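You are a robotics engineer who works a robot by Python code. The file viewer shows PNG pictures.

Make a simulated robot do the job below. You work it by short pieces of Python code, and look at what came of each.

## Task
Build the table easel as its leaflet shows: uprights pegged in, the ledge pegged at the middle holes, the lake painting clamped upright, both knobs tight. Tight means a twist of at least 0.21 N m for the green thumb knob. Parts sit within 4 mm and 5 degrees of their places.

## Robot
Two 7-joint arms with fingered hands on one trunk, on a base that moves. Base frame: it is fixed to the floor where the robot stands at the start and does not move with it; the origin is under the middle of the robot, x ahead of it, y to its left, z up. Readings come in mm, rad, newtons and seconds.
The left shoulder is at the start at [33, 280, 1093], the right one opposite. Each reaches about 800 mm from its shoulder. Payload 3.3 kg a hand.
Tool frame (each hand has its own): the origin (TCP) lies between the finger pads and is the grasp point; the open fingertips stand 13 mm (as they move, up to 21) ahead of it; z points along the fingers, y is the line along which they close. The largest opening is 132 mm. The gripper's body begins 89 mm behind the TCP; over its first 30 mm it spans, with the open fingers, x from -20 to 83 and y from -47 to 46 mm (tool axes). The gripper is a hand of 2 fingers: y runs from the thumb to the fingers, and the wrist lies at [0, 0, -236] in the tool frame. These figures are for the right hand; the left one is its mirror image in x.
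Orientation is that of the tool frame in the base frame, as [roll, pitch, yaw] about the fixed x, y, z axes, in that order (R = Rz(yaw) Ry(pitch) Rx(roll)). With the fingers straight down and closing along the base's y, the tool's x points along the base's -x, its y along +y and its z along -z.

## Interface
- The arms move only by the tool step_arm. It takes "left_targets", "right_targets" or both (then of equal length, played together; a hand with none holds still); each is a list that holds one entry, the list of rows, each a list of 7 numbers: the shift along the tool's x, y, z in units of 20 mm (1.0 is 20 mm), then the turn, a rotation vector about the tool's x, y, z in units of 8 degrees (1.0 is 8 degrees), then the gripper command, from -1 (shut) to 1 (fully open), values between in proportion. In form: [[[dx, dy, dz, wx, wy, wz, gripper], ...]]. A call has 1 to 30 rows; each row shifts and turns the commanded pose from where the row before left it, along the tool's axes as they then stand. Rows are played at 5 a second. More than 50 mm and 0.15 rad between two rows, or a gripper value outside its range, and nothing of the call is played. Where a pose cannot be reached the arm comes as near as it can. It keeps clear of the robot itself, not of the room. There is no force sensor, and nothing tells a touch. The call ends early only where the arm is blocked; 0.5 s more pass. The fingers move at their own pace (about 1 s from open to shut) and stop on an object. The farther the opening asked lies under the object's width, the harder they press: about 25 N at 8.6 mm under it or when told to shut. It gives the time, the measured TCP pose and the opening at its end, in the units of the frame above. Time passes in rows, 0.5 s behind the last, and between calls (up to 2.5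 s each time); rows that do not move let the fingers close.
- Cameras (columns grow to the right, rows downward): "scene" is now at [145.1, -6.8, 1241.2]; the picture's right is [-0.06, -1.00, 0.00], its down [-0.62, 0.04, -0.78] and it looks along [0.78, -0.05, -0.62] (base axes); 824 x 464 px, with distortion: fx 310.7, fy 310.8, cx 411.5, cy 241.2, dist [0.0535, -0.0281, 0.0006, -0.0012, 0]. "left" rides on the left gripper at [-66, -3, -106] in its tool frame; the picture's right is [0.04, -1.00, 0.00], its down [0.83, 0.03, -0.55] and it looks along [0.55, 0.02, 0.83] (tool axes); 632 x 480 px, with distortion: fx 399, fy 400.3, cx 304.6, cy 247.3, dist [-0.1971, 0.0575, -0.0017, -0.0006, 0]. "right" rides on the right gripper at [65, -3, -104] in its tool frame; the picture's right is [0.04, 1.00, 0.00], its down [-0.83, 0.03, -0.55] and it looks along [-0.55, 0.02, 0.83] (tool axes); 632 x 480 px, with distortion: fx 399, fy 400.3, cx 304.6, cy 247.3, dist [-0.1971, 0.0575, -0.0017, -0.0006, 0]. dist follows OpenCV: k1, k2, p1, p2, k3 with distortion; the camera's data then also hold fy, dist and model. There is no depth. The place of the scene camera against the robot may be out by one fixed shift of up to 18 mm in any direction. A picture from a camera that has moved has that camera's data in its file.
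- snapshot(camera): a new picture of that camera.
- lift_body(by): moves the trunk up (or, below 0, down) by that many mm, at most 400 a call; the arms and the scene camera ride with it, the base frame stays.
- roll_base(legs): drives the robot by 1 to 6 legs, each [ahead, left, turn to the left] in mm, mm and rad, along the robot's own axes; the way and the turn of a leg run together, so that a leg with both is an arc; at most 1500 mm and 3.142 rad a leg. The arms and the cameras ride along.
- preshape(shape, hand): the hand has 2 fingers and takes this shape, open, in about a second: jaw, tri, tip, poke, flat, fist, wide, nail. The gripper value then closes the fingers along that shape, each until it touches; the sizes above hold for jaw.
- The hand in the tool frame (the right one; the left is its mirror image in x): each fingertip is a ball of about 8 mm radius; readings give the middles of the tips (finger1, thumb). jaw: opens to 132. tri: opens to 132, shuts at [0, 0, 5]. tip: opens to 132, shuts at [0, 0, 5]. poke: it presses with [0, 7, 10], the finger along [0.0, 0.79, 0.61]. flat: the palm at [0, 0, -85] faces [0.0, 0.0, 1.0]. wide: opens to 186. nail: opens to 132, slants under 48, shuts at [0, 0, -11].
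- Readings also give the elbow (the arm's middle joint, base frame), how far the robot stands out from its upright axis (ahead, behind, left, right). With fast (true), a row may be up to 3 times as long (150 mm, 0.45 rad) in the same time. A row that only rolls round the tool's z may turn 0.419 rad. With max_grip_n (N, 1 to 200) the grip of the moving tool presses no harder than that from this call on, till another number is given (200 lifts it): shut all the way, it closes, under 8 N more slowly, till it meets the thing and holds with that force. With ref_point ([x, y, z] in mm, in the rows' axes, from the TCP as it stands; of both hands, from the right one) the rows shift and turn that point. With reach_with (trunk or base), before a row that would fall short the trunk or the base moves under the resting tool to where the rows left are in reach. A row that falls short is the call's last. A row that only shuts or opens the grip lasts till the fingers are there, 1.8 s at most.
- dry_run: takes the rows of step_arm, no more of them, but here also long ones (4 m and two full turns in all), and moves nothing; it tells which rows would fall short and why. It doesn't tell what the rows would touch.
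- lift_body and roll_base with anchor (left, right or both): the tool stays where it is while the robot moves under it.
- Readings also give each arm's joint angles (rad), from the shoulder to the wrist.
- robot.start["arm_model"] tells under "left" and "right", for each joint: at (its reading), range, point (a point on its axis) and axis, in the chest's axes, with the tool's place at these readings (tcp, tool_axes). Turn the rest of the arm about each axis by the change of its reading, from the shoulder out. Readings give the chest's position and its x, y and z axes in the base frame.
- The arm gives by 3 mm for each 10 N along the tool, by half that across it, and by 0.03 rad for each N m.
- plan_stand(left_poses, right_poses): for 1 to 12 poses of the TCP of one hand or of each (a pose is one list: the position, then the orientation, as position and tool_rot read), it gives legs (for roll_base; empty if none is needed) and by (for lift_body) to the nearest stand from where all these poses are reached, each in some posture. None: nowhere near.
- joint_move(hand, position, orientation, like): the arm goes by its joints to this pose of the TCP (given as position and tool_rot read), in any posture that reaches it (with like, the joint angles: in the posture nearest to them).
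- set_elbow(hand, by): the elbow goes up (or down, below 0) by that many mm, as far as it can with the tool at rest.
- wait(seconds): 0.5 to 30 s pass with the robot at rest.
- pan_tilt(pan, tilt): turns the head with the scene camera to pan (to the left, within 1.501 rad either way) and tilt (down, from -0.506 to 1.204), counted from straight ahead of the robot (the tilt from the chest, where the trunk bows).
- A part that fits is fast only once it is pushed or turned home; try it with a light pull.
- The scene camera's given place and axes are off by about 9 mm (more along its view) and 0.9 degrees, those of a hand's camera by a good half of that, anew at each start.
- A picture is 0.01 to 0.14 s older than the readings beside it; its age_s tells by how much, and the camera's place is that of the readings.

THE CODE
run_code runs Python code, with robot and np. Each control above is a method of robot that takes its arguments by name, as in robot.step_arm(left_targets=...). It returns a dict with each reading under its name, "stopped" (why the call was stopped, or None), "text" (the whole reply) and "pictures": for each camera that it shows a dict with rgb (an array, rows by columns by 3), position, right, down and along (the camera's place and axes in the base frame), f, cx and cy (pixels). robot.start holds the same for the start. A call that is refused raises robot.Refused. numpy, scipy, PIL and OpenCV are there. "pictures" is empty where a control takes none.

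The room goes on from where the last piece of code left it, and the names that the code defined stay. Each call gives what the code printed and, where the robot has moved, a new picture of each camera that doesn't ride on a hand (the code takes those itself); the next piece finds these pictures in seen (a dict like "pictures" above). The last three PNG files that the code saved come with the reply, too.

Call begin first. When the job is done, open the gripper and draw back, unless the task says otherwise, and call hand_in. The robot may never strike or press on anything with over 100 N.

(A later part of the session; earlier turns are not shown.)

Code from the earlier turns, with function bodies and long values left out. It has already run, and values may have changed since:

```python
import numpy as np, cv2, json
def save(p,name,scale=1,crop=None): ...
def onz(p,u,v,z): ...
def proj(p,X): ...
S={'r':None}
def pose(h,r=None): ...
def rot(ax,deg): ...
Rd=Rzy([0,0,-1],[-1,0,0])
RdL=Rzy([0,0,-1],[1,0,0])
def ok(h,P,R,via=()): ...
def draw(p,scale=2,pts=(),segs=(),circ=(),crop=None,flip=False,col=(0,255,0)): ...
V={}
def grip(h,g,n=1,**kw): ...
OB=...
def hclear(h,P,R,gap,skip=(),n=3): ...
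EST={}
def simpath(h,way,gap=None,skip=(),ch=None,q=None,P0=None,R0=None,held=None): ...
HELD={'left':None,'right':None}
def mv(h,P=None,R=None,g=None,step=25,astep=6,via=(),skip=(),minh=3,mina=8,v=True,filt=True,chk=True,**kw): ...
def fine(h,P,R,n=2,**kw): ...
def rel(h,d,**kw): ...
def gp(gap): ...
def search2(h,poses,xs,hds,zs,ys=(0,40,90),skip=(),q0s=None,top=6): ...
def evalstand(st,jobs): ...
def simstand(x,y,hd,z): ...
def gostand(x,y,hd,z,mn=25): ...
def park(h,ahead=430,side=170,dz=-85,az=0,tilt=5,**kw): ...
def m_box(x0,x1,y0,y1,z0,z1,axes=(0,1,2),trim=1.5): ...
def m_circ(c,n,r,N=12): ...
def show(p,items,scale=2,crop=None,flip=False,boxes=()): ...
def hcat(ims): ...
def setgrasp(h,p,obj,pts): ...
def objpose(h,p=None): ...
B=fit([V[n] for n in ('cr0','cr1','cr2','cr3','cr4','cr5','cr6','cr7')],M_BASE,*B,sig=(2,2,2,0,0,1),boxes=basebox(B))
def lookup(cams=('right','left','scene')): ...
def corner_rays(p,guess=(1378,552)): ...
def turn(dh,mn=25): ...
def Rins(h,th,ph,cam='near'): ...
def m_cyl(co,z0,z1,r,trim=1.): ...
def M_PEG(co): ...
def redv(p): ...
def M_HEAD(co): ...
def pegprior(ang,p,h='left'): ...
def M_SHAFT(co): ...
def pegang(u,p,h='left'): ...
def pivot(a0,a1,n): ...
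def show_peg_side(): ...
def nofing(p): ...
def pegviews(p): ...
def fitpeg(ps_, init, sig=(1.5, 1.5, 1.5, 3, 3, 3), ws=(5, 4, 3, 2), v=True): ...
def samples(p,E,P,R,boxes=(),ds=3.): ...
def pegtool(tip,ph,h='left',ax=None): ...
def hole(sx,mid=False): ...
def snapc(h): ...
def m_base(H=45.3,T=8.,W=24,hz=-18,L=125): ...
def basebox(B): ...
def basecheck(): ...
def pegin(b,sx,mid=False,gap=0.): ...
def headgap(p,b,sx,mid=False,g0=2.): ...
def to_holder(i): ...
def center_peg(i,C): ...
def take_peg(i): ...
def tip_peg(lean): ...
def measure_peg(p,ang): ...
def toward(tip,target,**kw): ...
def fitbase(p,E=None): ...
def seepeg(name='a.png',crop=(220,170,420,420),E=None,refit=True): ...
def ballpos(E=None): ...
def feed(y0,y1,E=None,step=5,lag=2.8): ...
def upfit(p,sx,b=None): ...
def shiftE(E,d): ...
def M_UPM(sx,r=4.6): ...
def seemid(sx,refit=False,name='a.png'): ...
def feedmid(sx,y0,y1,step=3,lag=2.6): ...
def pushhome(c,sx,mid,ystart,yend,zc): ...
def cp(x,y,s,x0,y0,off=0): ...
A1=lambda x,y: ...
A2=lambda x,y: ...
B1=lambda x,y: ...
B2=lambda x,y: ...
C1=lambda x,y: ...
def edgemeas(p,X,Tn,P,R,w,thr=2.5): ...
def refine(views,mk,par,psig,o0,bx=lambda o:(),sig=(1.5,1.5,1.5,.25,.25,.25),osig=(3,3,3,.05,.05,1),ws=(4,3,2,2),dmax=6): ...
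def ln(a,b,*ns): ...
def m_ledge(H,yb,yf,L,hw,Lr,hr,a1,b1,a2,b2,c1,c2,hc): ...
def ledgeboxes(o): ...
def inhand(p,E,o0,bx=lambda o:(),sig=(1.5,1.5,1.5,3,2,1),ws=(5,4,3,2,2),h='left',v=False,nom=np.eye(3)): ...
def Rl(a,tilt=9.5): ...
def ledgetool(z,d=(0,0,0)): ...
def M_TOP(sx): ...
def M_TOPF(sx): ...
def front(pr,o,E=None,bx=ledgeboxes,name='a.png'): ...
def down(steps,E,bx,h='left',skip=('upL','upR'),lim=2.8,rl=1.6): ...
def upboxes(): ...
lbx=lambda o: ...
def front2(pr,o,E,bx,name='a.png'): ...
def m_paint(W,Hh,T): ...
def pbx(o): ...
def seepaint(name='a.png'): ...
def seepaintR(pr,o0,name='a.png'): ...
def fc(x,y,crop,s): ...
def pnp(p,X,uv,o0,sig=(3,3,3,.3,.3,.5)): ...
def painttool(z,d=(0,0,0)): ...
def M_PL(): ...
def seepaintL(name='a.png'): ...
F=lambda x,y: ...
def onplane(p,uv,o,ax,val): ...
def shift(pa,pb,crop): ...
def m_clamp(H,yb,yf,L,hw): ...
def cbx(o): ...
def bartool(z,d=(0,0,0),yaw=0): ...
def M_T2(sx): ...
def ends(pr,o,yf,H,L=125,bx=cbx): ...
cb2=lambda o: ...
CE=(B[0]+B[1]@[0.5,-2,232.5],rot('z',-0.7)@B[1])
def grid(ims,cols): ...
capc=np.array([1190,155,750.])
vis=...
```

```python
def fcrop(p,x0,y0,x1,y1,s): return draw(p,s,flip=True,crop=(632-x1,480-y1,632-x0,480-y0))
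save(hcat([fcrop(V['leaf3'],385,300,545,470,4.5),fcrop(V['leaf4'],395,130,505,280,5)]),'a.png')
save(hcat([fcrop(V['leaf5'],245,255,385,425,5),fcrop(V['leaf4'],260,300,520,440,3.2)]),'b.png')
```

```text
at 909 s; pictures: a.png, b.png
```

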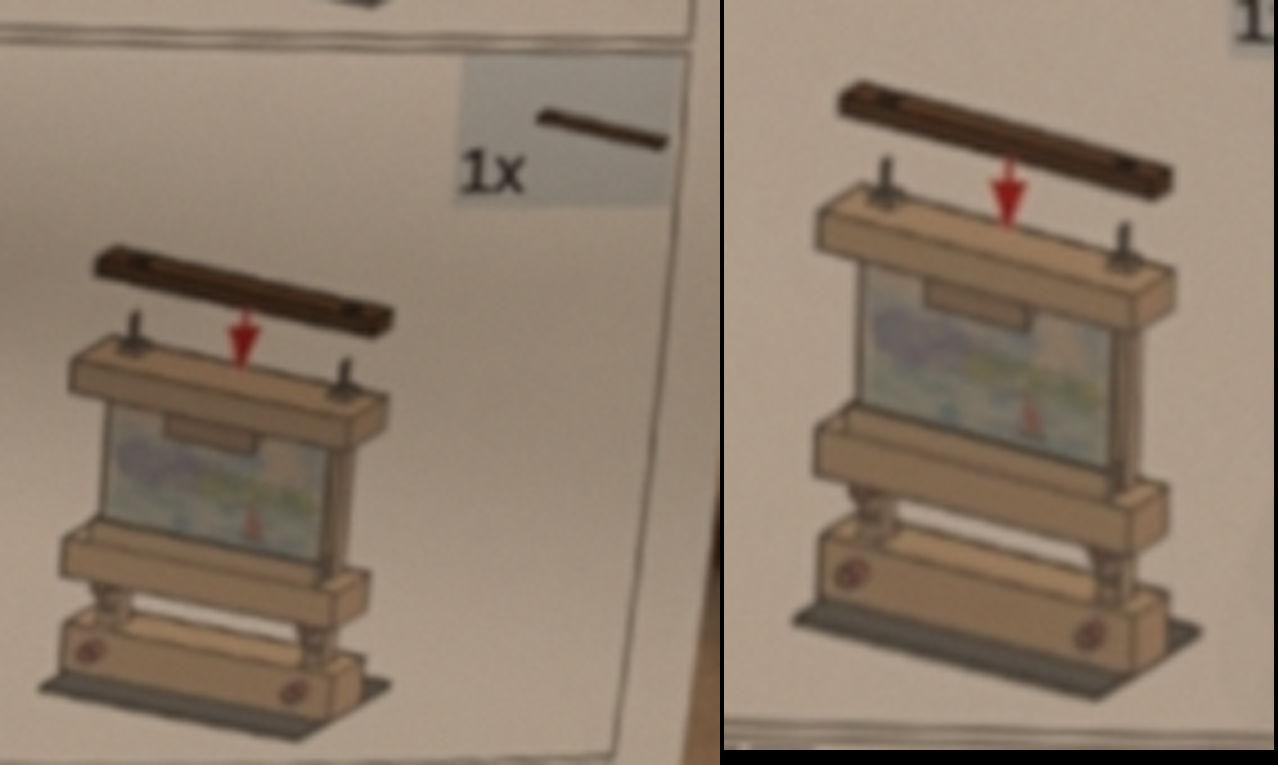

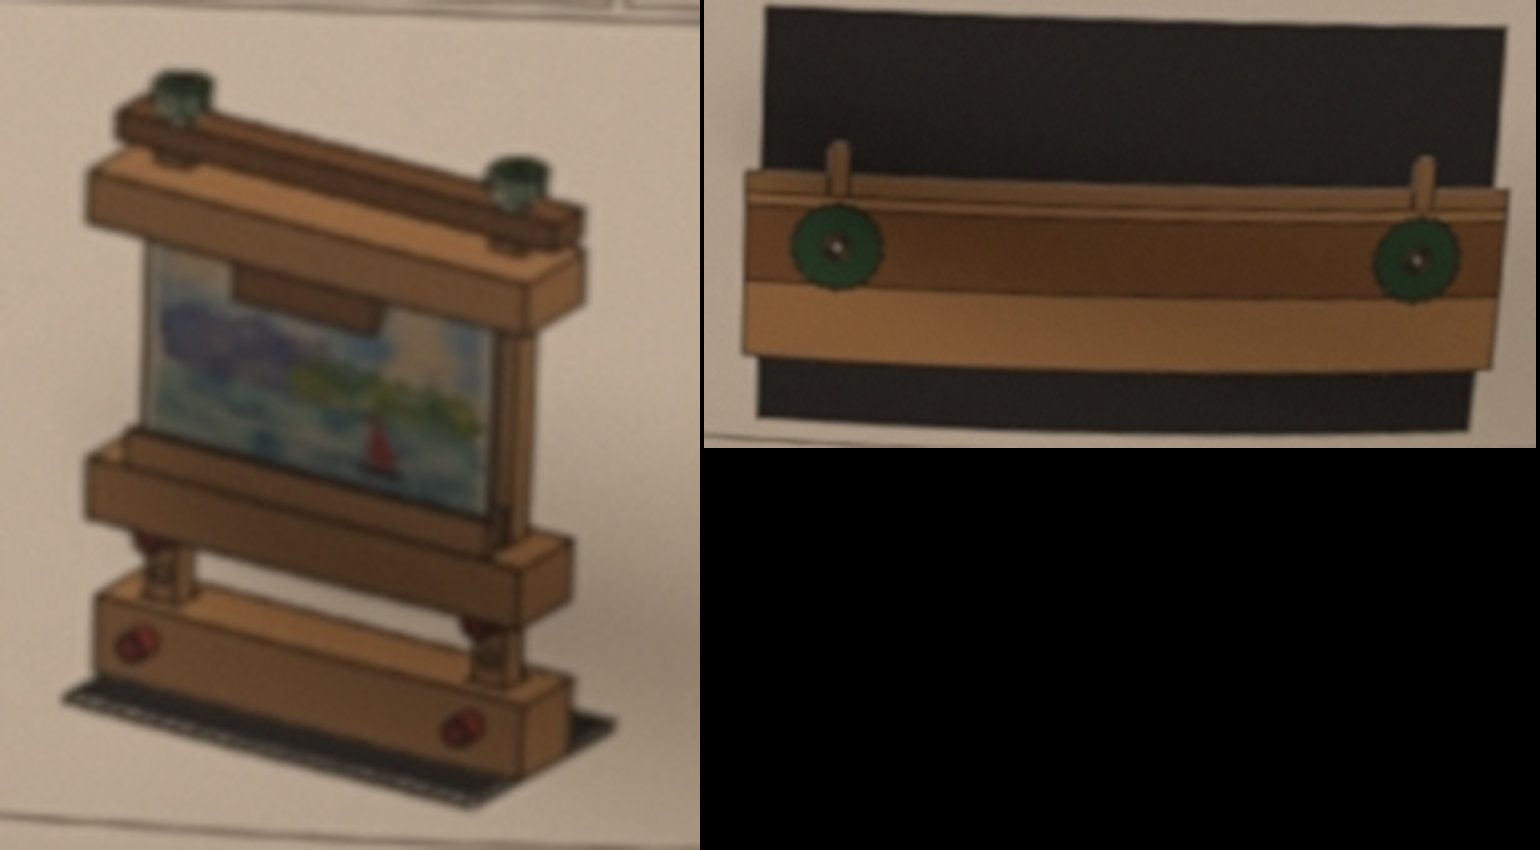

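```python
Rk2=rot('z',23)@rot('x',12)@Rd; Rp2=rot('z',67)@Rk2
print(hclear('right',[1188,155,757],Rk2,40),hclear('right',[1188,155,900],Rk2,40))
pk=[(np.array([1188,155,757.]),Rk2),(np.array([1188,155,900.]),Rk2),(np.array([1188,200,1060.]),Rk2)]
a=search2('right',pk,[750,820,890,960],[70,80,90,100],[1200,1270],ys=(0,50,100),q0s=[[1.7,.3,-2.0,1.5,-1.1,-.1,1.2]],top=6)
pl_=[(B[0]+[0,-2,z],Rp2) for z in (300,255)]
a=search2('right',pl_,[800,860,920,980],[90,100,110],[1240,1280],ys=(0,),q0s=[[1.9,.1,-2.1,1.0,-1.2,.6,-.4]],top=6)
```

```text
[('table', 4.8, 0), ('leaf', 49.6, 22), ('gusR', 101.7, 6)] [('leaf', 20.2, 6), ('gusR', 101.7, 6), ('wallR', 124.5, 15)]
52.6 (750, -227, 80, 1270) 0.26 53.1 [ 1.37  0.62 -2.3   1.15 -0.5   0.13  0.12] [ 1.76  0.81 -2.22  1.53 -0.85  0.11  0.17] [ 2.07  0.67 -2.16  1.33 -1.18  0.42  0.1 ]
52.6 (820, -240, 70, 1270) 0.26 53.1 [ 1.33  0.18 -2.3   0.84 -0.59  0.24  0.17] [ 1.7   0.36 -2.17  1.3  -0.85  0.19  0.27] [ 1.98  0.2  -2.15  1.02 -1.11  0.56  0.16]
50.7 (750, -190, 70, 1270) 0.25 53.1 [ 1.37  0.43 -2.31  1.04 -0.53  0.19  0.07] [ 1.74  0.61 -2.21  1.45 -0.83  0.16  0.14] [ 2.03  0.47 -2.15  1.24 -1.12  0.49  0.07]
49.5 (750, -277, 80, 1270) 0.25 53.1 [ 1.31  0.43 -2.32  0.76 -0.52  0.36  0.11] [ 1.72  0.64 -2.24  1.24 -0.82  0.26  0.13] [ 1.99  0.44 -2.27  0.93 -1.13  0.62 -0.02]
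46.5 (820, -240, 70, 1200) 0.23 47.1 [ 1.54  0.3  -2.23  1.16 -0.71  0.16  0.23] [ 1.86  0.41 -2.1   1.41 -0.98  0.25  0.3 ] [ 2.12  0.14 -2.18  0.9  -1.23  0.73  0.06]
41.6 (820, -277, 80, 1270) 0.28 41.6 [ 1.35  0.38 -2.28  0.96 -0.56  0.18  0.23] [ 1.71  0.56 -2.18  1.39 -0.85  0.14  0.31] [ 2.01  0.41 -2.15  1.13 -1.14  0.49  0.2 ]
56.5 (860, -177, 100, 1280) 0.28 85.1 [ 1.97  0.04 -2.27  0.73 -1.18  0.9  -0.61] [ 1.89  0.09 -2.2   0.8  -1.13  0.76 -0.57]
51.9 (800, -177, 100, 1280) 0.26 79.7 [ 2.01  0.23 -2.23  0.9  -1.21  0.8  -0.68] [ 1.92  0.28 -2.18  0.96 -1.14  0.69 -0.63]
47.0 (920, -190, 110, 1280) 0.24 79.0 [ 1.99  0.21 -2.13  0.91 -1.23  0.71 -0.46] [ 1.9   0.25 -2.1   0.97 -1.16  0.6  -0.42]
42.7 (980, -190, 110, 1280) 0.21 73.3 [ 1.93 -0.08 -2.35  0.56 -1.17  0.97 -0.45] [ 1.85 -0.02 -2.23  0.63 -1.14  0.8  -0.43]
40.5 (800, -177, 100, 1240) 0.2 86.2 [ 2.09  0.17 -2.31  0.81 -1.26  0.95 -0.74] [ 2.01  0.25 -2.21  0.92 -1.2   0.78 -0.66]
38.7 (860, -190, 110, 1280) 0.19 75.3 [ 2.02  0.42 -2.08  1.1  -1.27  0.61 -0.51] [ 1.93  0.46 -2.05  1.15 -1.2   0.52 -0.48]
at 909 s; pictures: none, as the robot has not moved
```

```python
for st in ((740,-165,90,1275),(700,-165,90,1275),(740,-180,82,1275),(700,-180,82,1275)):
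    evalstand(st,[('right',*pk[0],[1.4,.6,-2.3,1.2,-.5,.1,.1]),('right',*pk[1],[1.7,.8,-2.2,1.5,-.85,.1,.1]),('right',*pl_[0],[1.9,.1,-2.1,1.0,-1.2,.6,-.4]),('right',*pl_[1],[1.9,.1,-2.1,1.0,-1.2,.6,-.4])])
```

```text
(740, -165, 90, 1275) True
   right [1188.  155.  757.] e 0.0 m 0.18 [('wallR', 50.5, 7)] [ 1.38  1.08 -2.38  1.6  -0.37 -0.14  0.07]
   right [1188.  155.  900.] e 0.0 m 0.31 [('wallR', 17.2, 7)] [ 1.86  1.37 -2.26  1.97 -0.96 -0.13  0.13]
   right [ 938.  374. 1092.] e 0.0 m 0.0 [('lamp', 98.8, 11)] [ 1.95 -0.03 -2.57  0.57 -1.04  1.2  -0.78]
   right [ 938.  374. 1047.] e 0.0 m 0.12 [('wall', 126.6, 14)] [ 1.87  0.01 -2.45  0.6  -1.05  1.04 -0.8 ]
(700, -165, 90, 1275) True
   right [1188.  155.  757.] e 0.0 m 0.17 [('leaf', 53.1, 14)] [ 1.38  1.12 -2.4   1.5  -0.35 -0.03 -0.  ]
   right [1188.  155.  900.] e 0.0 m 0.29 [('wallR', 52.9, 7)] [ 1.9   1.43 -2.28  1.85 -0.97 -0.06 -0.02]
   right [ 938.  374. 1092.] e 1.4 m 0.0 [('lamp', 95.1, 11)] [ 1.98  0.08 -2.57  0.65 -1.02  1.16 -0.81]
   right [ 938.  374. 1047.] e 0.0 m 0.09 [('wall', 126.6, 14)] [ 1.88  0.09 -2.48  0.62 -1.05  1.05 -0.86]
(740, -180, 82, 1275) True
   right [1188.  155.  757.] e 0.0 m 0.23 [('leaf', 53.1, 14)] [ 1.38  0.82 -2.33  1.39 -0.45 -0.01  0.09]
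   right [1188.  155.  900.] e 0.0 m 0.35 [('wallR', 37.4, 7)] [ 1.78  1.04 -2.21  1.76 -0.88 -0.02  0.15]
   right [ 938.  374. 1092.] e 54.7 m -0.09 [('lamp', 111.8, 12)] [ 1.81 -0.25 -2.57  0.21 -0.93  1.41 -0.71]
   right [ 938.  374. 1047.] e 52.8 m -0.12 [('lamp', 150.4, 12)] [ 1.71 -0.25 -2.57  0.18 -0.88  1.36 -0.7 ]
(700, -180, 82, 1275) True
   right [1188.  155.  757.] e 0.0 m 0.21 [('leaf', 53.1, 14)] [ 1.38  0.85 -2.36  1.28 -0.42  0.1   0.02]
   right [1188.  155.  900.] e 0.0 m 0.32 [('wallR', 71.9, 7)] [ 1.8   1.08 -2.25  1.65 -0.87  0.06  0.02]
   right [ 938.  374. 1092.] e 60.6 m -0.05 [('lamp', 109.3, 12)] [ 1.82 -0.17 -2.57  0.25 -0.92  1.41 -0.77]
   right [ 938.  374. 1047.] e 57.4 m -0.08 [('lamp', 148.3, 12)] [ 1.73 -0.17 -2.57  0.22 -0.88  1.36 -0.76]
at 909 s; pictures: none, as the robot has not moved
```

```python
park('left',side=170,ahead=420,dz=-130,az=0,tilt=10)
gostand(740,-225,78,1270)
KV=[]
for P,R in (([1205,130,1090],Rk2),([1200,125,900],Rk2),([1188,155,830],Rk2)):
    print(ok('right',P,R)[0]); mv('right',P,R); KV.append(snapc('right'))
for i,p in enumerate(KV[1:]): save(draw(p,1.7,flip=True),f'{"abc"[i]}.png')
```

```text
left at [ 881.5  267.2 1143.9] dev [0.3 0.  1.5] [ 2.  3. 13.] gap 130.6 q [ 2.34  0.29 -1.99  1.73 -1.26  0.5   1.41] arm [('lamp', 90.1, 12)]
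[('r:wallR', 70.8, 41), ('l:lamp', 92.9, 46), ('l:upL', 112.8, 9), ('l:clamp', 120.9, 9)]
base (array([ 737.346, -223.974]), np.float64(77.97048338814041)) chest [ 742.735 -217.518 1270.7  ]
L [ 662.518  224.058 1143.4  ] R [ 929.897  144.14  1163.4  ]
True
right at [1205.6  127.7 1089. ] dev [ 0.6 -2.3 -1. ] [ 1.  2. -0.] gap 130.7 q [ 2.31  0.85 -2.25  1.64 -1.21  0.42  0.14] arm [('wallR', 60.9, 7)]
picture pose - reading [ 1.4  1.1 -0.7]
True
right at [1200.9  127.8  901.4] dev [0.9 2.8 1.4] [ 1.  2. -0.] gap 130.7 q [ 1.76  0.89 -2.17  1.6  -0.89  0.08  0.1 ] arm [('wallR', 46.9, 7)]
True
right at [1187.6  154.1  830.5] dev [-0.4 -0.9  0.5] [ 2. -5.  1.] gap 130.7 q [ 1.54  0.71 -2.19  1.35 -0.72  0.08  0.08] arm [('leaf', 71.1, 14)]
at 919 s; pictures: scene, a.png, b.png
```

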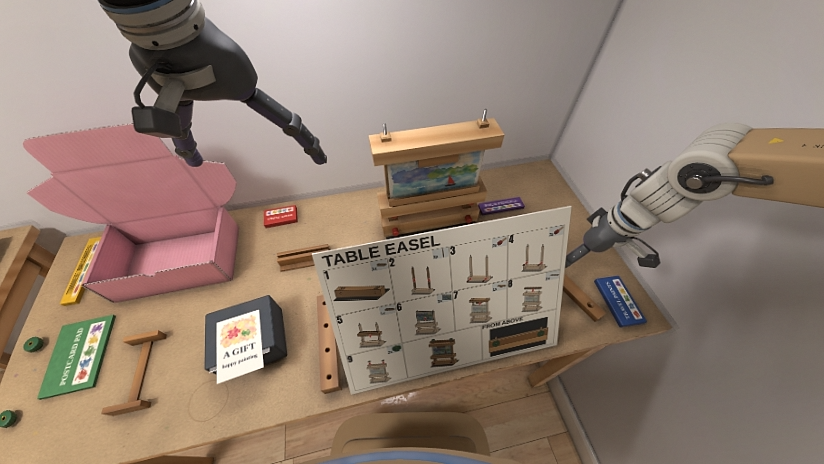

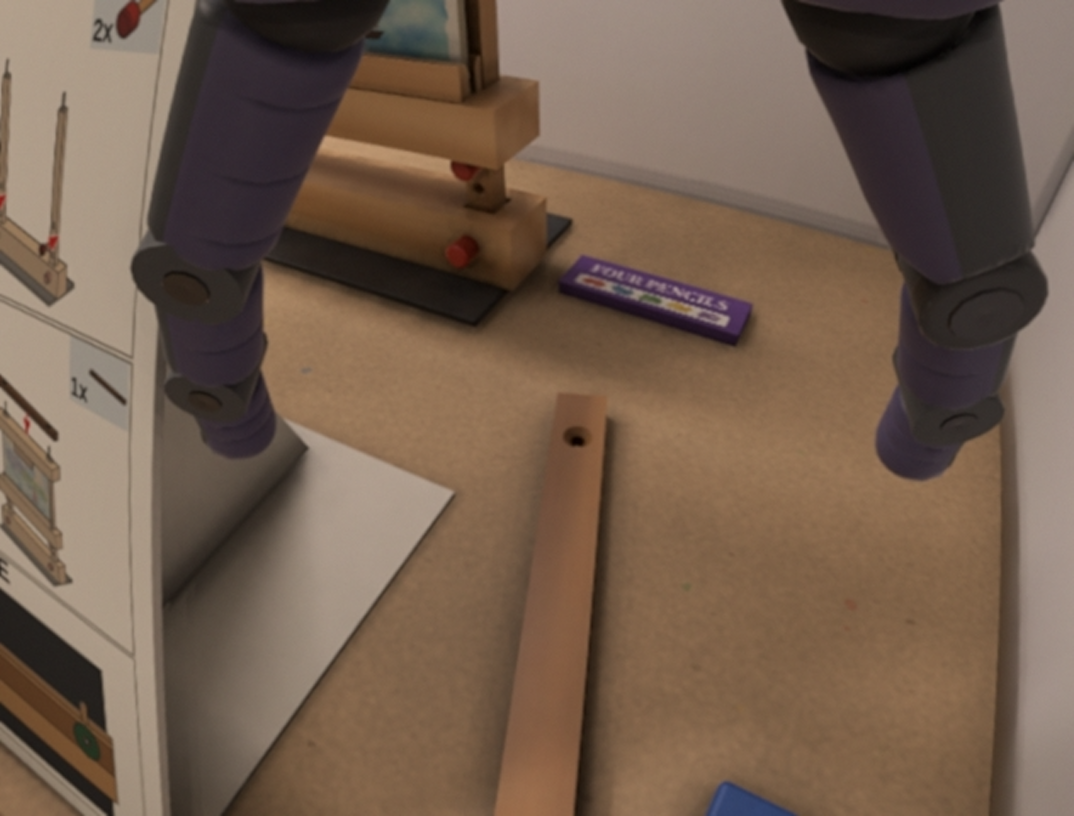

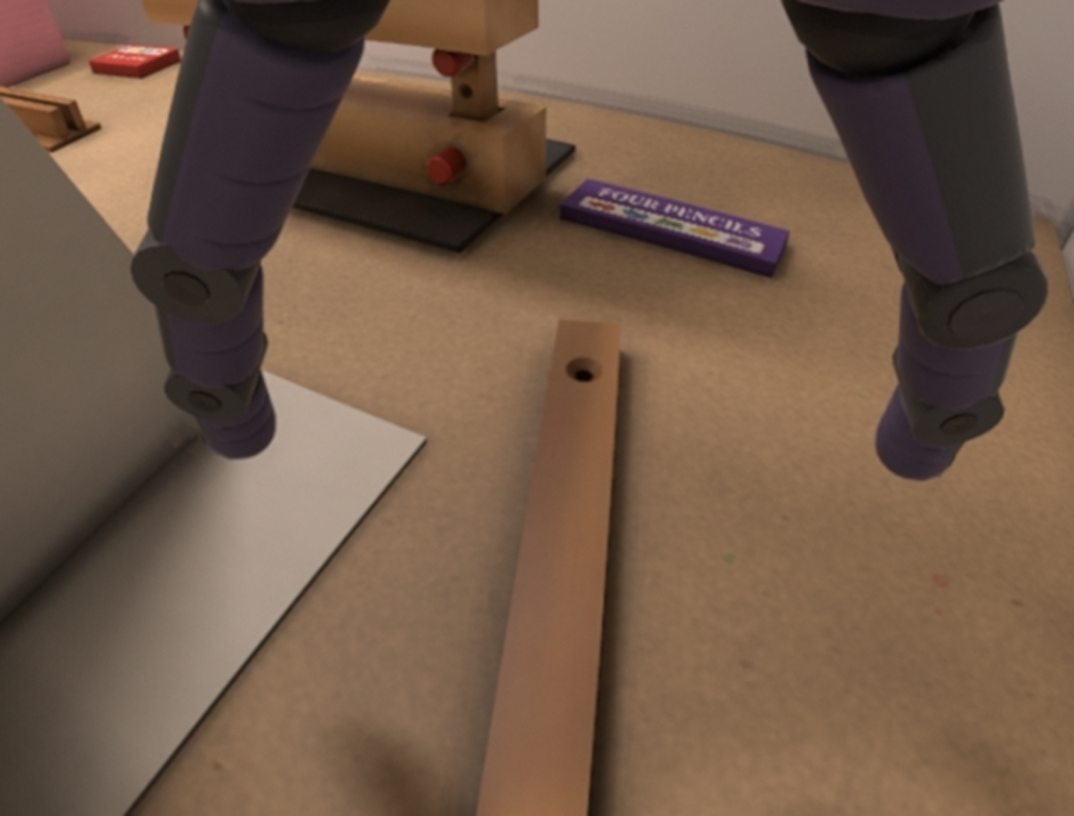

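```python
grip('right',gp(50))
P,R=np.array([1215,70,850.]),rot('z',23)@rot('x',-5)@Rd
s=simpath('right',[(P,R)]); print(s)
if ok('right',P,R)[0] and s['arm'][0][1]>25 and s['hand'][0][1]>10: mv('right',P,R); KV.append(snapc('right'))
def m_cap(H,W,L,r):
    return m_box(-L,L,-W,W,-H,0)+m_circ([-95,0,0],[0,0,1],r)+m_circ([95,0,0],[0,0,1],r)
h1=onz(KV[2],632-583/1.7,480-370/1.7,752); print(h1)
d=rot('z',-67)@[1,0,0]; K0=(h1+95*d,rot('z',-67))
LB=[OB['leaf']]
vs=[nofing(v) for v in KV[1:]]+[V[k] for k in ('cr3','cr6','cr7')]
save(grid([show(v,[(m_cap(14,13,125,7),*K0)],.8,flip=True,boxes=LB) for v in vs],3),'a.png')
```

```text
{'hand': [('leaf', 25.0, 6), ('table', 80.8, 0), ('wallR', 100.2, 15)], 'arm': [('leaf', 75.0, 14), ('wallR', 79.5, 7)], 'err': np.float64(0.0), 'margin': np.float64(0.29), 'q': array([ 1.643,  0.709, -2.276,  1.431, -1.004,  0.144,  0.123])}
right at [1214.1   71.3  851.4] dev [-0.9  1.3  1.4] [ 1. -4. -0.] gap 50.8 q [ 1.64  0.74 -2.2   1.46 -1.07  0.1   0.12] arm [('wallR', 73.2, 7)]
picture pose - reading [-1.4 -1.5 -1.3]
[1149.962  251.151  752.   ]
at 922 s; pictures: scene, a.png
```

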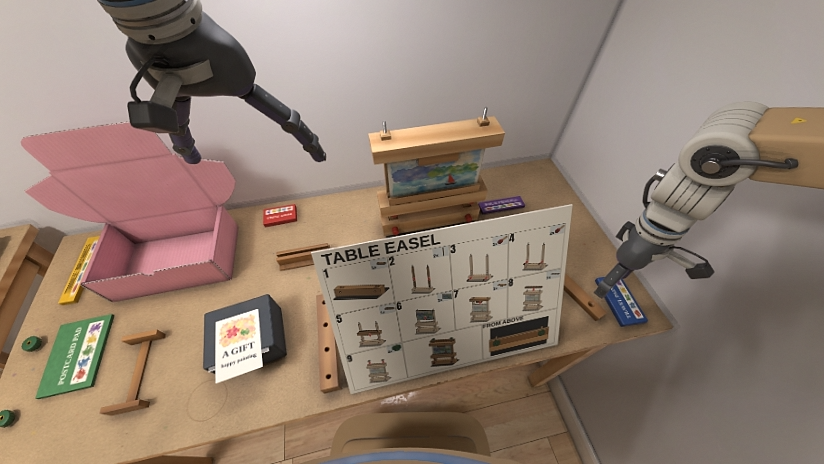

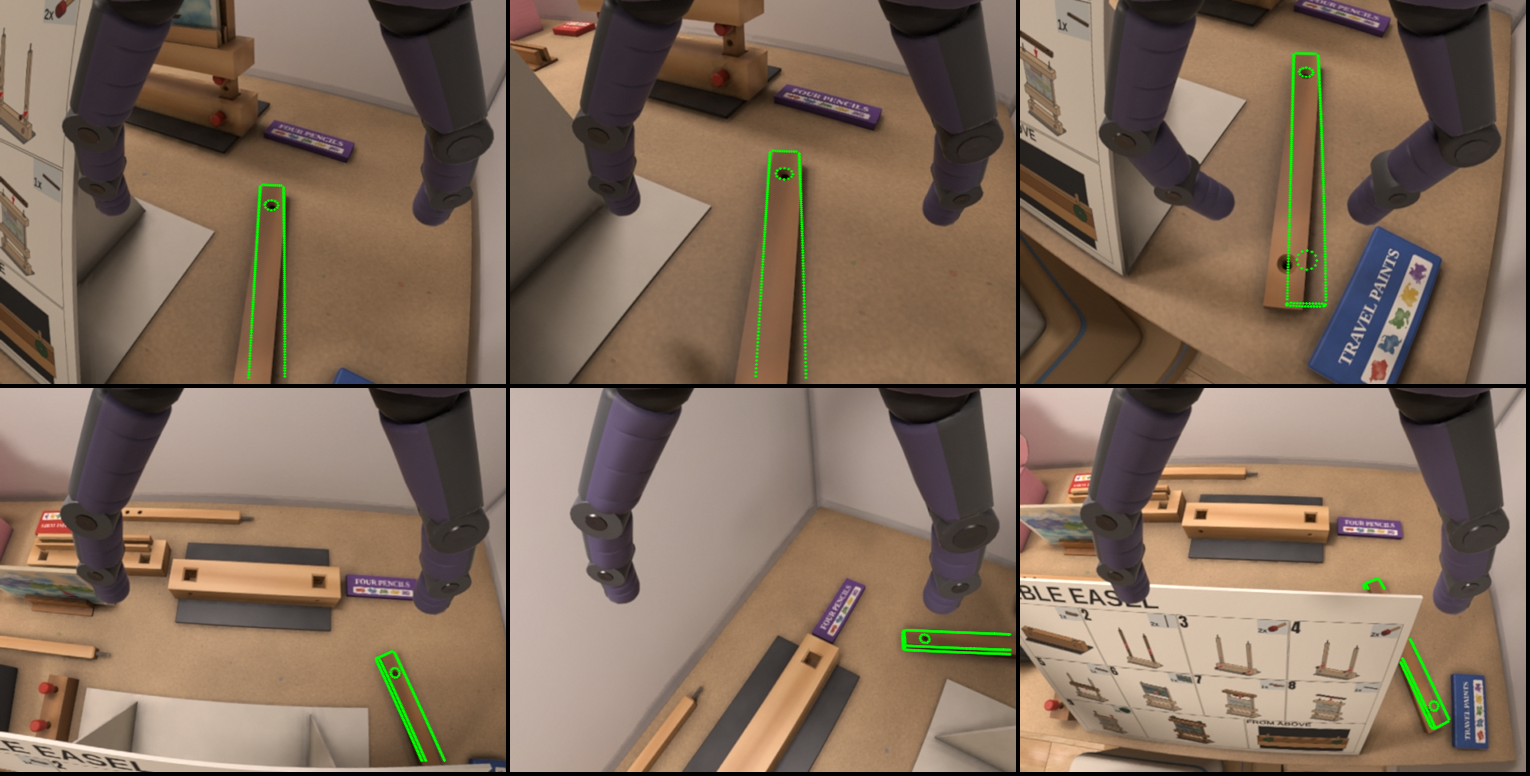

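```python
h2=onz(KV[3],632-(1286-1020)/.8,480-264/.8,752); print(h2,np.linalg.norm(h2-h1))
an=np.degrees(np.arctan2(*(h2-h1)[[1,0]])); K0=((h1+h2)/2,rot('z',an)); print(an)
KP,os_,KG=refine(vs,m_cap,dict(H=14.,W=13.,L=125.,r=7.),dict(H=2,W=1,L=1,r=1),K0,bx=lambda o:LB,ws=(5,4,3,2,2))
M_K=m_cap(**KP)
save(hcat([show(vs[2],[(M_K,*os_[2])],2,flip=True,crop=(180,70,400,440)),draw(vs[2],9,flip=True,crop=(260,110,340,190))]),'a.png')
```

```text
[1211.924   67.804  752.   ] 193.53360239510957
-71.32709635721528
{'H': 14.12, 'W': 13.1, 'L': 124.69, 'r': 6.74} med 0.10400000000000001 pose [1182.6  159.5  753.4] [-0.    0.    0.37]
[[ 0.3  0.7  0.2 -0.  -0.   0.2]
 [ 0.1  0.1  0.6 -0.  -0.  -0. ]
 [-0.9 -0.7 -1.1 -0.  -0.  -0. ]
 [ 0.3  0.1  0.1  0.   0.  -0.1]
 [ 0.2  0.4  0.2  0.   0.   0. ]
 [ 0.5 -0.6  0.5 -0.   0.  -0. ]]
at 922 s; pictures: a.png
```

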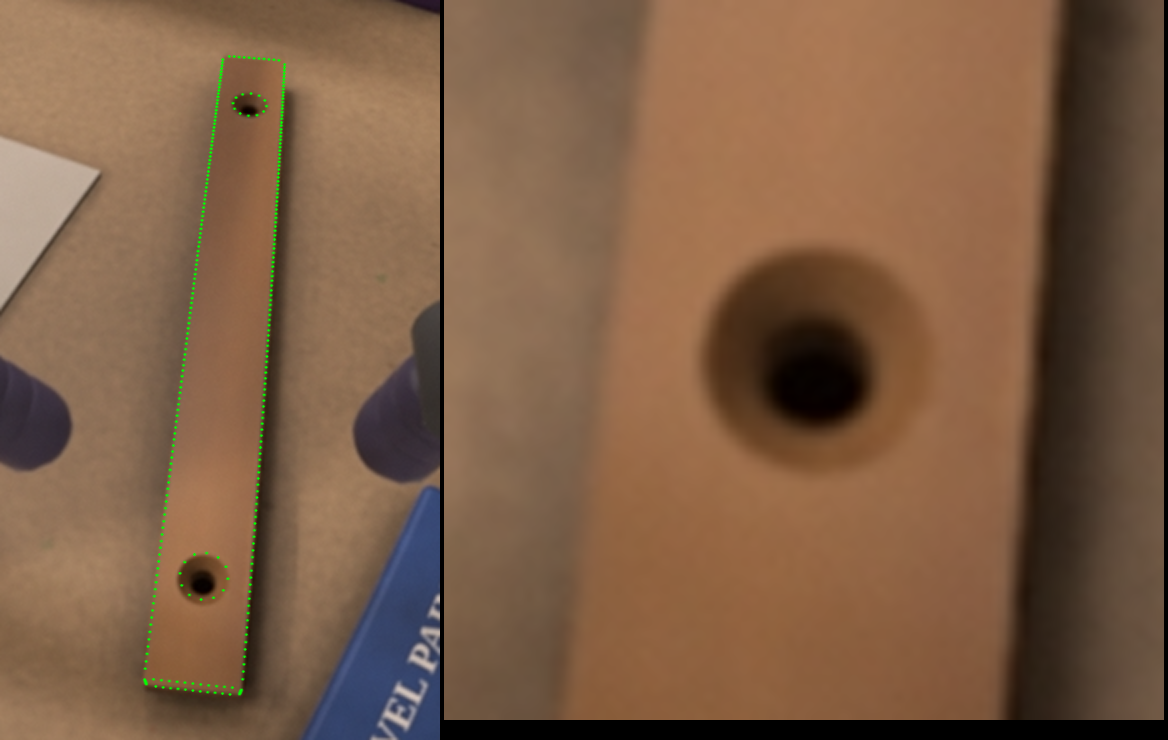

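```python
def kbx(o): return [(o[0]+o[1]@[0,0,-7],o[1],np.array([124,12.3,6.3]))]
Rg=rot('z',-70.96+90)@rot('x',12)@Rd
Pg=np.array([1182.6,159.5,749.3])-5*Rg[:,2]
grip('right',gp(35))
mv('right',Pg+[0,0,50],Rg)
fine('right',Pg+[0,0,8],Rg,n=2,step=10)
p=snapc('right'); o=inhand(p,M_K,KG,kbx,sig=(2,2,1,.2,.2,.7),h='right',nom=KG[1],v=True)
save(show(p,[(M_K,*o)],1.6,flip=True),'a.png')
```

```text
right at [1182.2  159.4  802.6] dev [-0.8  0.8 -1.6] [-2.  4. -2.] gap 35.3 q [ 1.43  0.69 -2.09  1.26 -0.74  0.05  0.1 ] arm [('leaf', 55.2, 14)]
right at [1183.1  159.5  761.6] dev [ 0.2  1.  -0.6] [ 4. -6. -0.] gap 35.3 q [ 1.32  0.63 -2.1   1.14 -0.65  0.05  0.06] arm [('leaf', 44.7, 14)]
fit P [1182.92  160.69  754.04] d [0.34 1.22 0.59] rot [-0.02 -0.02  0.09] n 145 med 0.1 sd [0.21 0.62 0.22 0.15 0.19 0.03]
ball in part [ 0.7 -0.6  3.1] rot [-0.02 -0.02  0.09] at [1182.9  160.7  754. ]
at 927 s; pictures: scene, a.png
```

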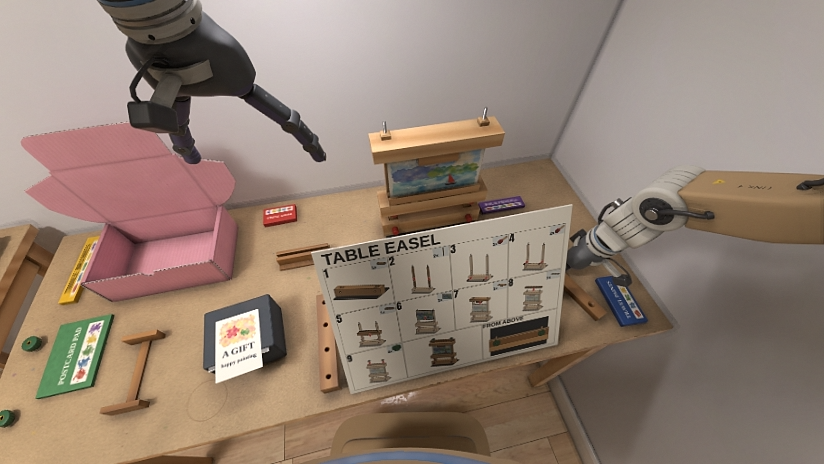

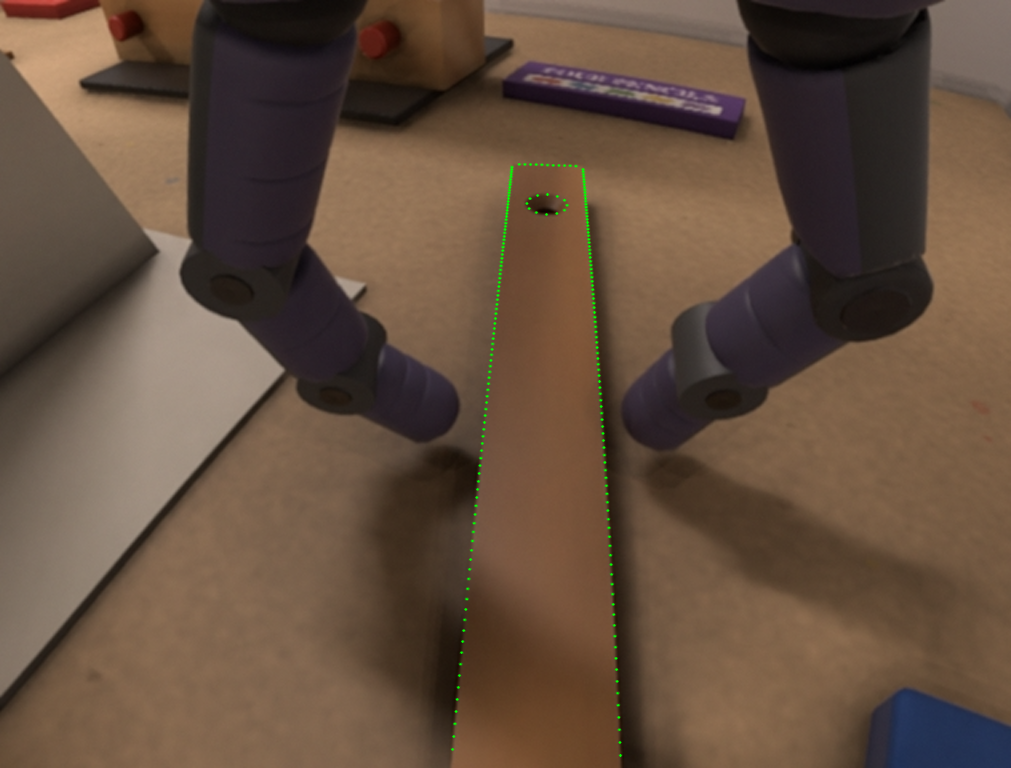

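```python
rel('right',KG[1]@[-0.4,0.4,0],filt=False,chk=False,v=False)
for k in range(3):
    d=rel('right',[0,0,-2.6],filt=False,chk=False,v=False,step=2); p=snapc('right'); print(d.round(1),end=' '); o=inhand(p,M_K,KG,kbx,sig=(2,2,1,.2,.2,.7),h='right',nom=KG[1])
print(grip('right',gp(16),n=2,max_grip_n=200),pose('right')[0])
pa=snapc('right'); oa=inhand(pa,M_K,KG,kbx,sig=(2,2,1,.5,.5,.7),h='right',nom=KG[1])
rel('right',[0,0,12],filt=False,chk=False,step=3)
pb=snapc('right'); ob=inhand(pb,M_K,(oa[0]+[0,0,12],oa[1]),kbx,sig=(1,1,1.5,2,2,.7),ws=(8,5,3,2,2),h='right',nom=KG[1])
save(hcat([show(pa,[(M_K,*oa)],1.3,flip=True),show(pb,[(M_K,*ob)],1.3,flip=True)]),'a.png')
```

```text
picture pose - reading [-0.1  0.2 -2.5]
[-0.6 -0.7  1.4] ball in part [-0.2 -0.4  0.9] rot [-0.04 -0.03 -0.05] at [1182.7  159.7  752.5]
picture pose - reading [-0.6  0.6 -0.6]
[-0.6 -0.9  0.7] ball in part [ 0.4 -0.6 -1.5] rot [ 0.02 -0.   -0.09] at [1182.2  160.5  753.5]
[-0.6 -1.4  0.8] ball in part [ 0.1  0.1 -3.7] rot [ 0.01 -0.01 -0.11] at [1181.9  159.6  753.6]
22.7 [1182.954  158.4    754.8  ]
picture pose - reading [1.3 1.2 0.8]
ball in part [-0.1  0.5 -3.7] rot [-0.   -0.08 -0.06] at [1183.6  160.4  754.4]
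right at [1182.8  159.   764.6] dev [-0.4 -0.3 -1.6] [ 3. -4. -0.] gap 22.0 q [ 1.33  0.63 -2.09  1.15 -0.66  0.04  0.06] arm [('leaf', 45.8, 14)]
ball in part [-0.5  0.5 -7.4] rot [-6.64 -1.85  0.62] at [1181.7  159.8  767.1]
at 931 s; pictures: scene, a.png
```

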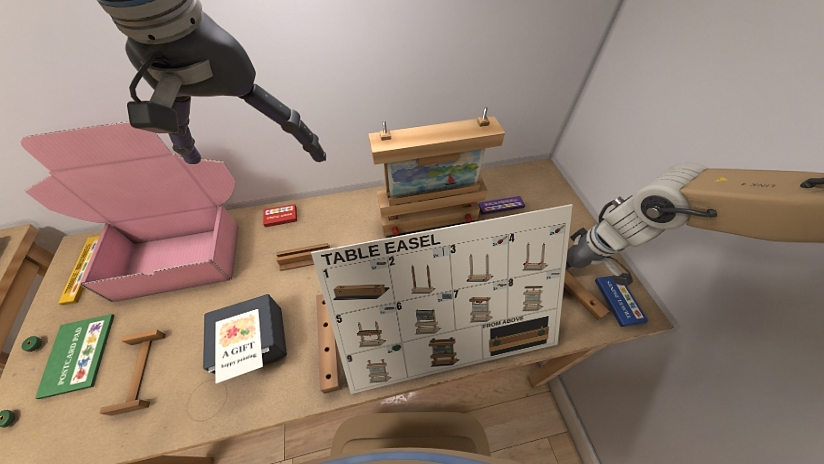

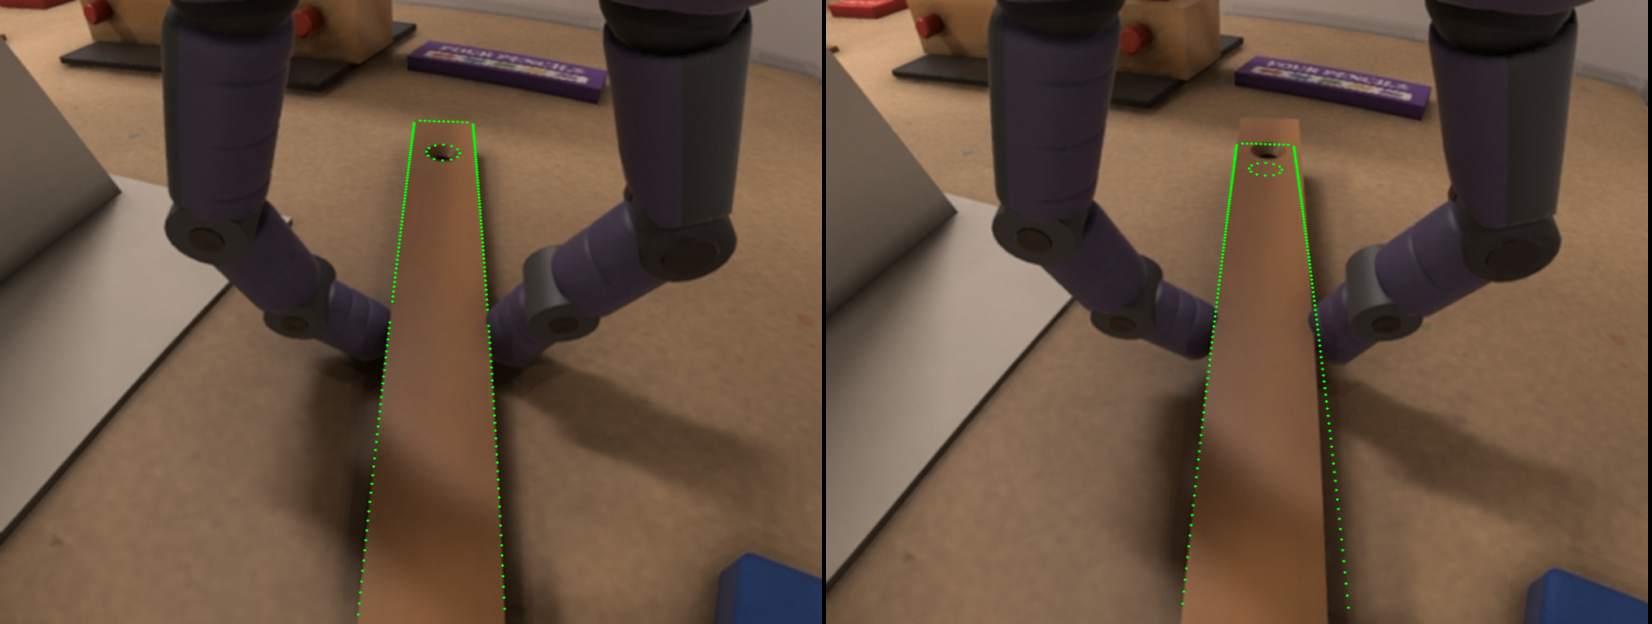

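```python
CAP_S=[[x,0,-7,14] for x in np.linspace(-113,113,13)]
setgrasp('right',pa,oa,CAP_S)
o=inhand(pb,M_K,objpose('right',pb),kbx,sig=(.7,.7,.7,2,2,.7),ws=(3,2,2),h='right',nom=KG[1],v=True)
rel('right',[0,0,50],filt=False,minh=-8,step=8)
pc=snapc('right'); oc=inhand(pc,M_K,objpose('right',pc),kbx,sig=(.7,.7,.7,2,2,.7),ws=(3,2,2),h='right',nom=KG[1],v=True)
save(hcat([draw(pa,4,flip=True,crop=(230,150,360,400)),draw(pc,4,flip=True,crop=(230,150,360,400)),show(pc,[(M_K,*oc)],4,flip=True,crop=(230,150,360,400))]),'a.png')
```

```text
grasp [-0.7  0.4  1.3] ball centre in part [-0.1  0.5 -3.7]
fit P [1181.4   159.18  763.62] d [-0.35 -0.15  0.21] rot [ 0.52  0.34 -0.12] n 146 med 0.11 sd [0.19 0.53 0.18 0.45 1.25 0.03]
ball in part [-0.1  0.9 -3.9] rot [ 0.48  0.32 -0.24] at [1181.4  159.2  763.6]
right at [1181.8  157.9  816. ] dev [-1.5 -1.5 -0.2] [ 3. -4. -0.] gap 22.0 q [ 1.46  0.7  -2.1   1.31 -0.75  0.03  0.12] arm [('leaf', 59.2, 14)]
picture pose - reading [ 1.5  1.5 -0.4]
fit P [1182.09  159.89  814.5 ] d [-0.42 -0.25  0.05] rot [ 0.88 -0.47 -0.13] n 147 med 0.11 sd [0.18 0.51 0.18 0.42 1.15 0.03]
ball in part [-0.1  0.9 -3.8] rot [ 0.91 -0.63 -0.11] at [1182.1  159.9  814.5]
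at 933 s; pictures: scene, a.png
```

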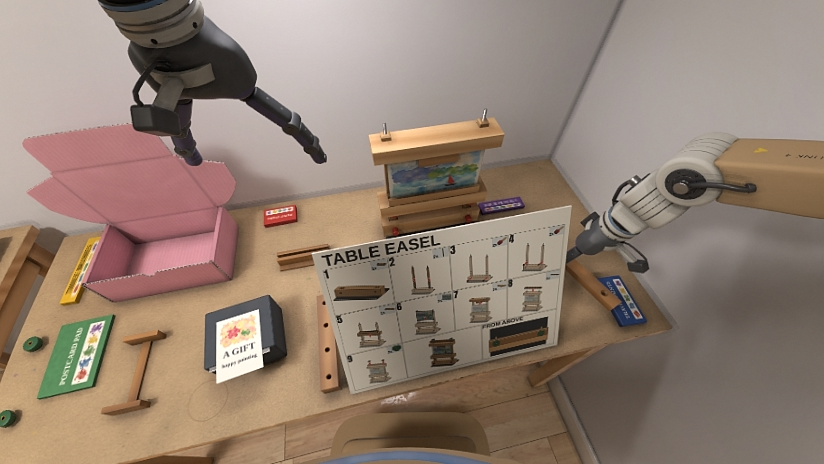

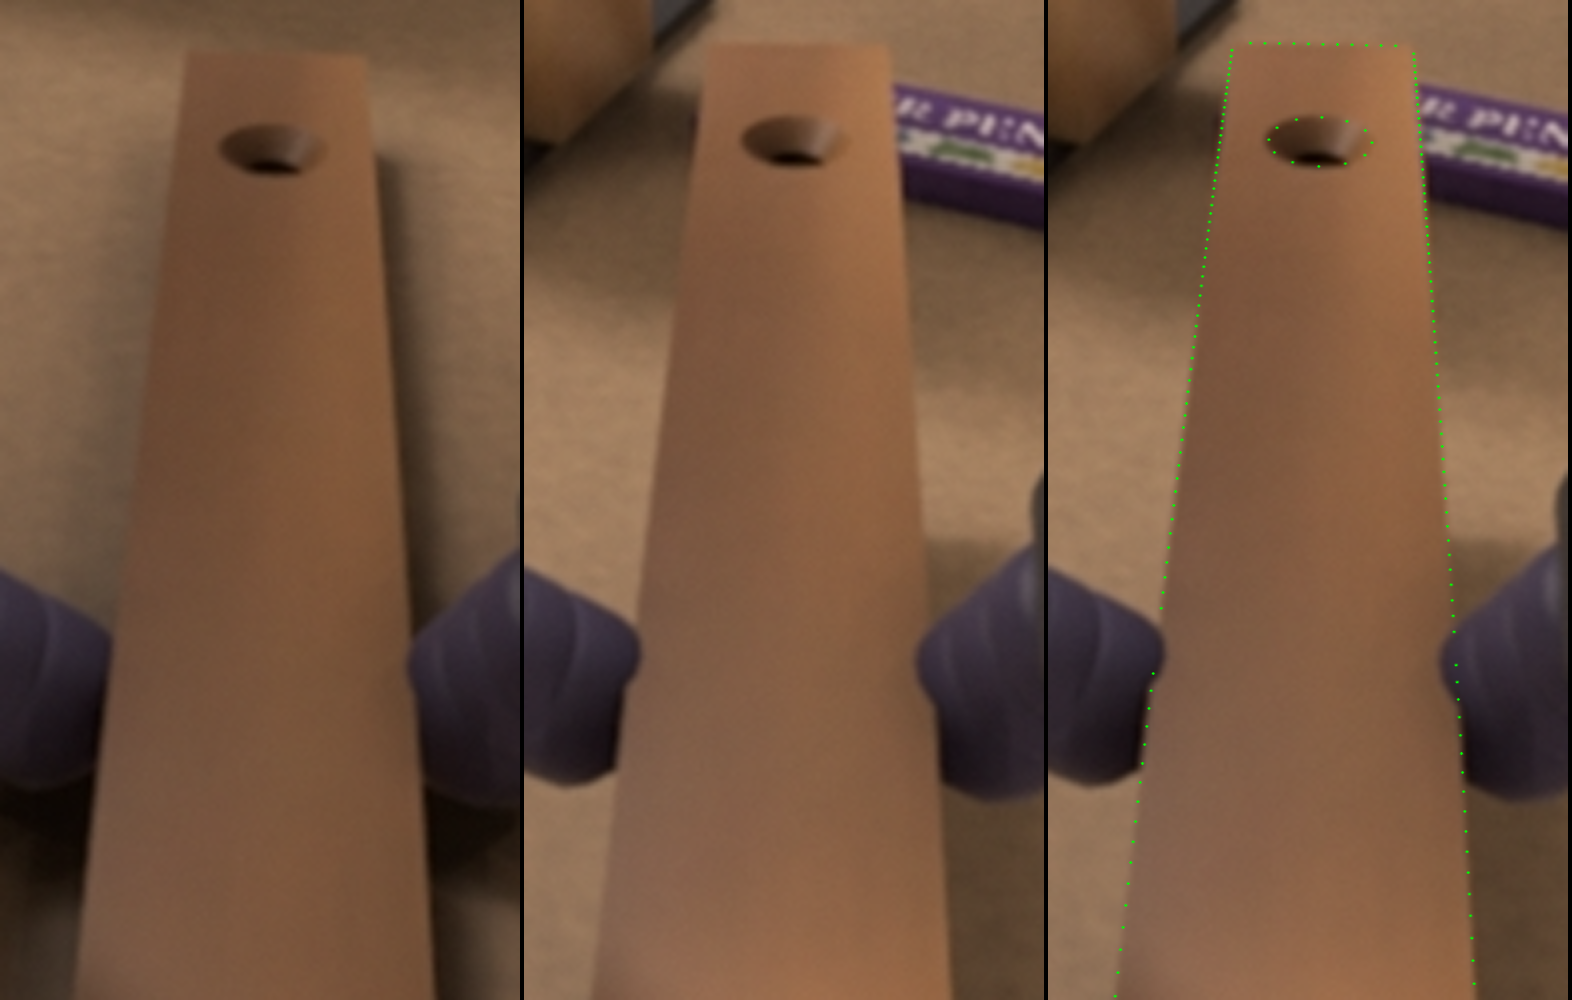

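```python
robot.wait(seconds=5); pd_=snapc('right'); od=inhand(pd_,M_K,objpose('right',pd_),kbx,sig=(.7,.7,.7,2,2,.7),ws=(3,2,2),h='right',nom=KG[1]); print(S['r']['right_finger_gap'])
save(hcat([draw(p_,5,flip=True,crop=(235,185,355,275)) for p_ in (pb,pc,pd_)]),'a.png')
```

```text
picture pose - reading [ 1.4  1.7 -0.5]
ball in part [-0.1  0.9 -3.8] rot [ 0.88 -0.58 -0.12] at [1182.1  160.1  814.4]
22.0
at 938 s; pictures: scene, a.png
```

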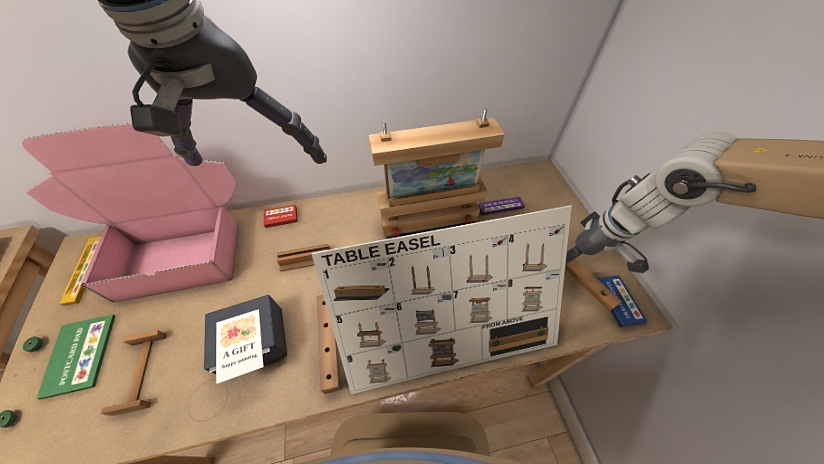

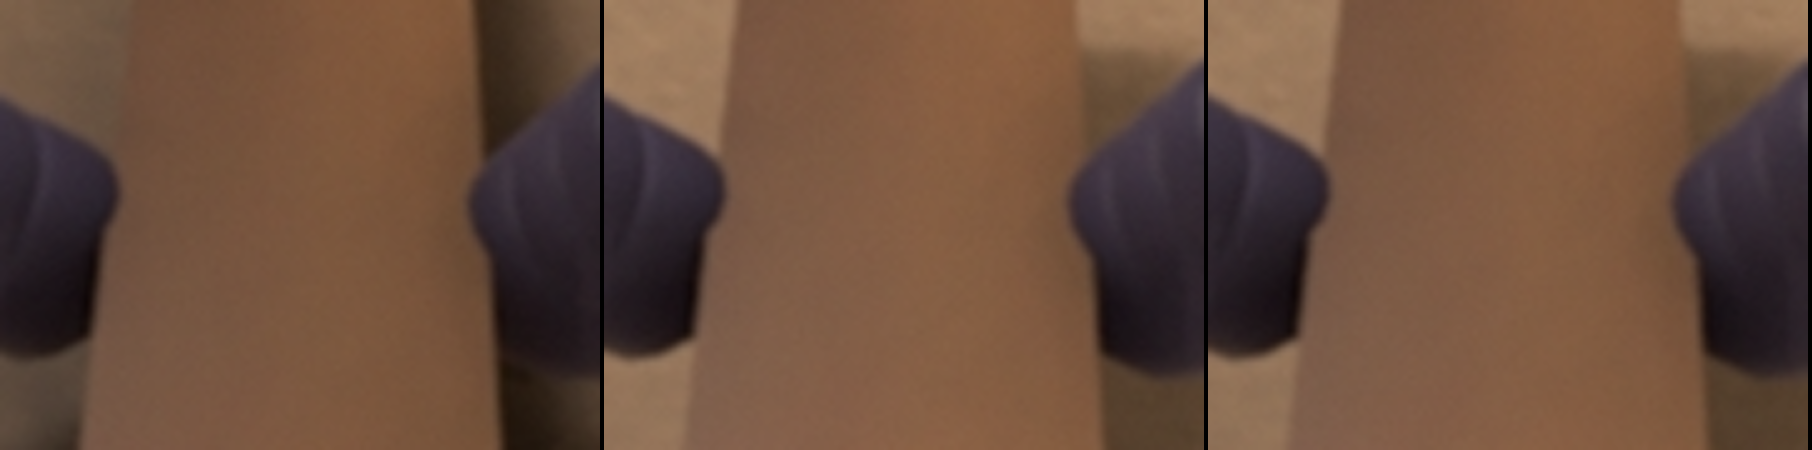

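```python
setgrasp('right',pd_,od,CAP_S)
R=EST['right'][1]
way=[(np.array([1200,190,900.]),R),(np.array([1200,200,1060.]),R),(np.array([1160,220,1110.]),rot('z',25)@R)]
print(simpath('right',way,held=HELD['right'])); print(ok('right',*way[-1],via=way[:-1]))
mv('right',*way[-1],via=way[:-1],step=15,astep=4)
p=snapc('right'); o=inhand(p,M_K,objpose('right',p),kbx,sig=(.7,.7,.7,2,2,.7),ws=(3,2,2),h='right',nom=rot('z',25)@KG[1])
print(simstand(830,-180,100,1272))
```

```text
grasp [-0.7  0.9  1.2] ball centre in part [-0.1  0.9 -3.8]
{'hand': [('leaf', 34.6, 6), ('table', 65.9, 46), ('clamp', 67.0, 34)], 'arm': [('leaf', 63.4, 14), ('wallR', 85.1, 7)], 'err': np.float64(0.0), 'margin': np.float64(0.2), 'q': array([ 2.089,  0.408, -2.23 ,  0.953, -1.268,  0.724, -0.425])}
(True, 'every row is in reach\nright fingertips at the last pose, as now bent (base frame): [[1618.0, -242.0, 1105.0], [1653.0, -230.0, 1106.0]]')
right at [1157.1  218.8 1109.9] dev [-2.9 -1.2 -0.1] [ 4. -1. -2.] gap 22.1 q [ 2.09  0.46 -2.15  1.03 -1.3   0.65 -0.4 ] arm [('wallR', 137.0, 14)]
picture pose - reading [-0.5 -1.6 -1.4]
ball in part [-0.   0.4 -3.8] rot [ 0.51  0.58 -0.05] at [1155.7  217.7 1107.5]
[('r:upR', 32.0, 40), ('r:upL', 34.9, 34), ('r:lamp', 59.1, 59), ('r:clamp', 64.9, 41)]
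at 944 s; pictures: scene
```

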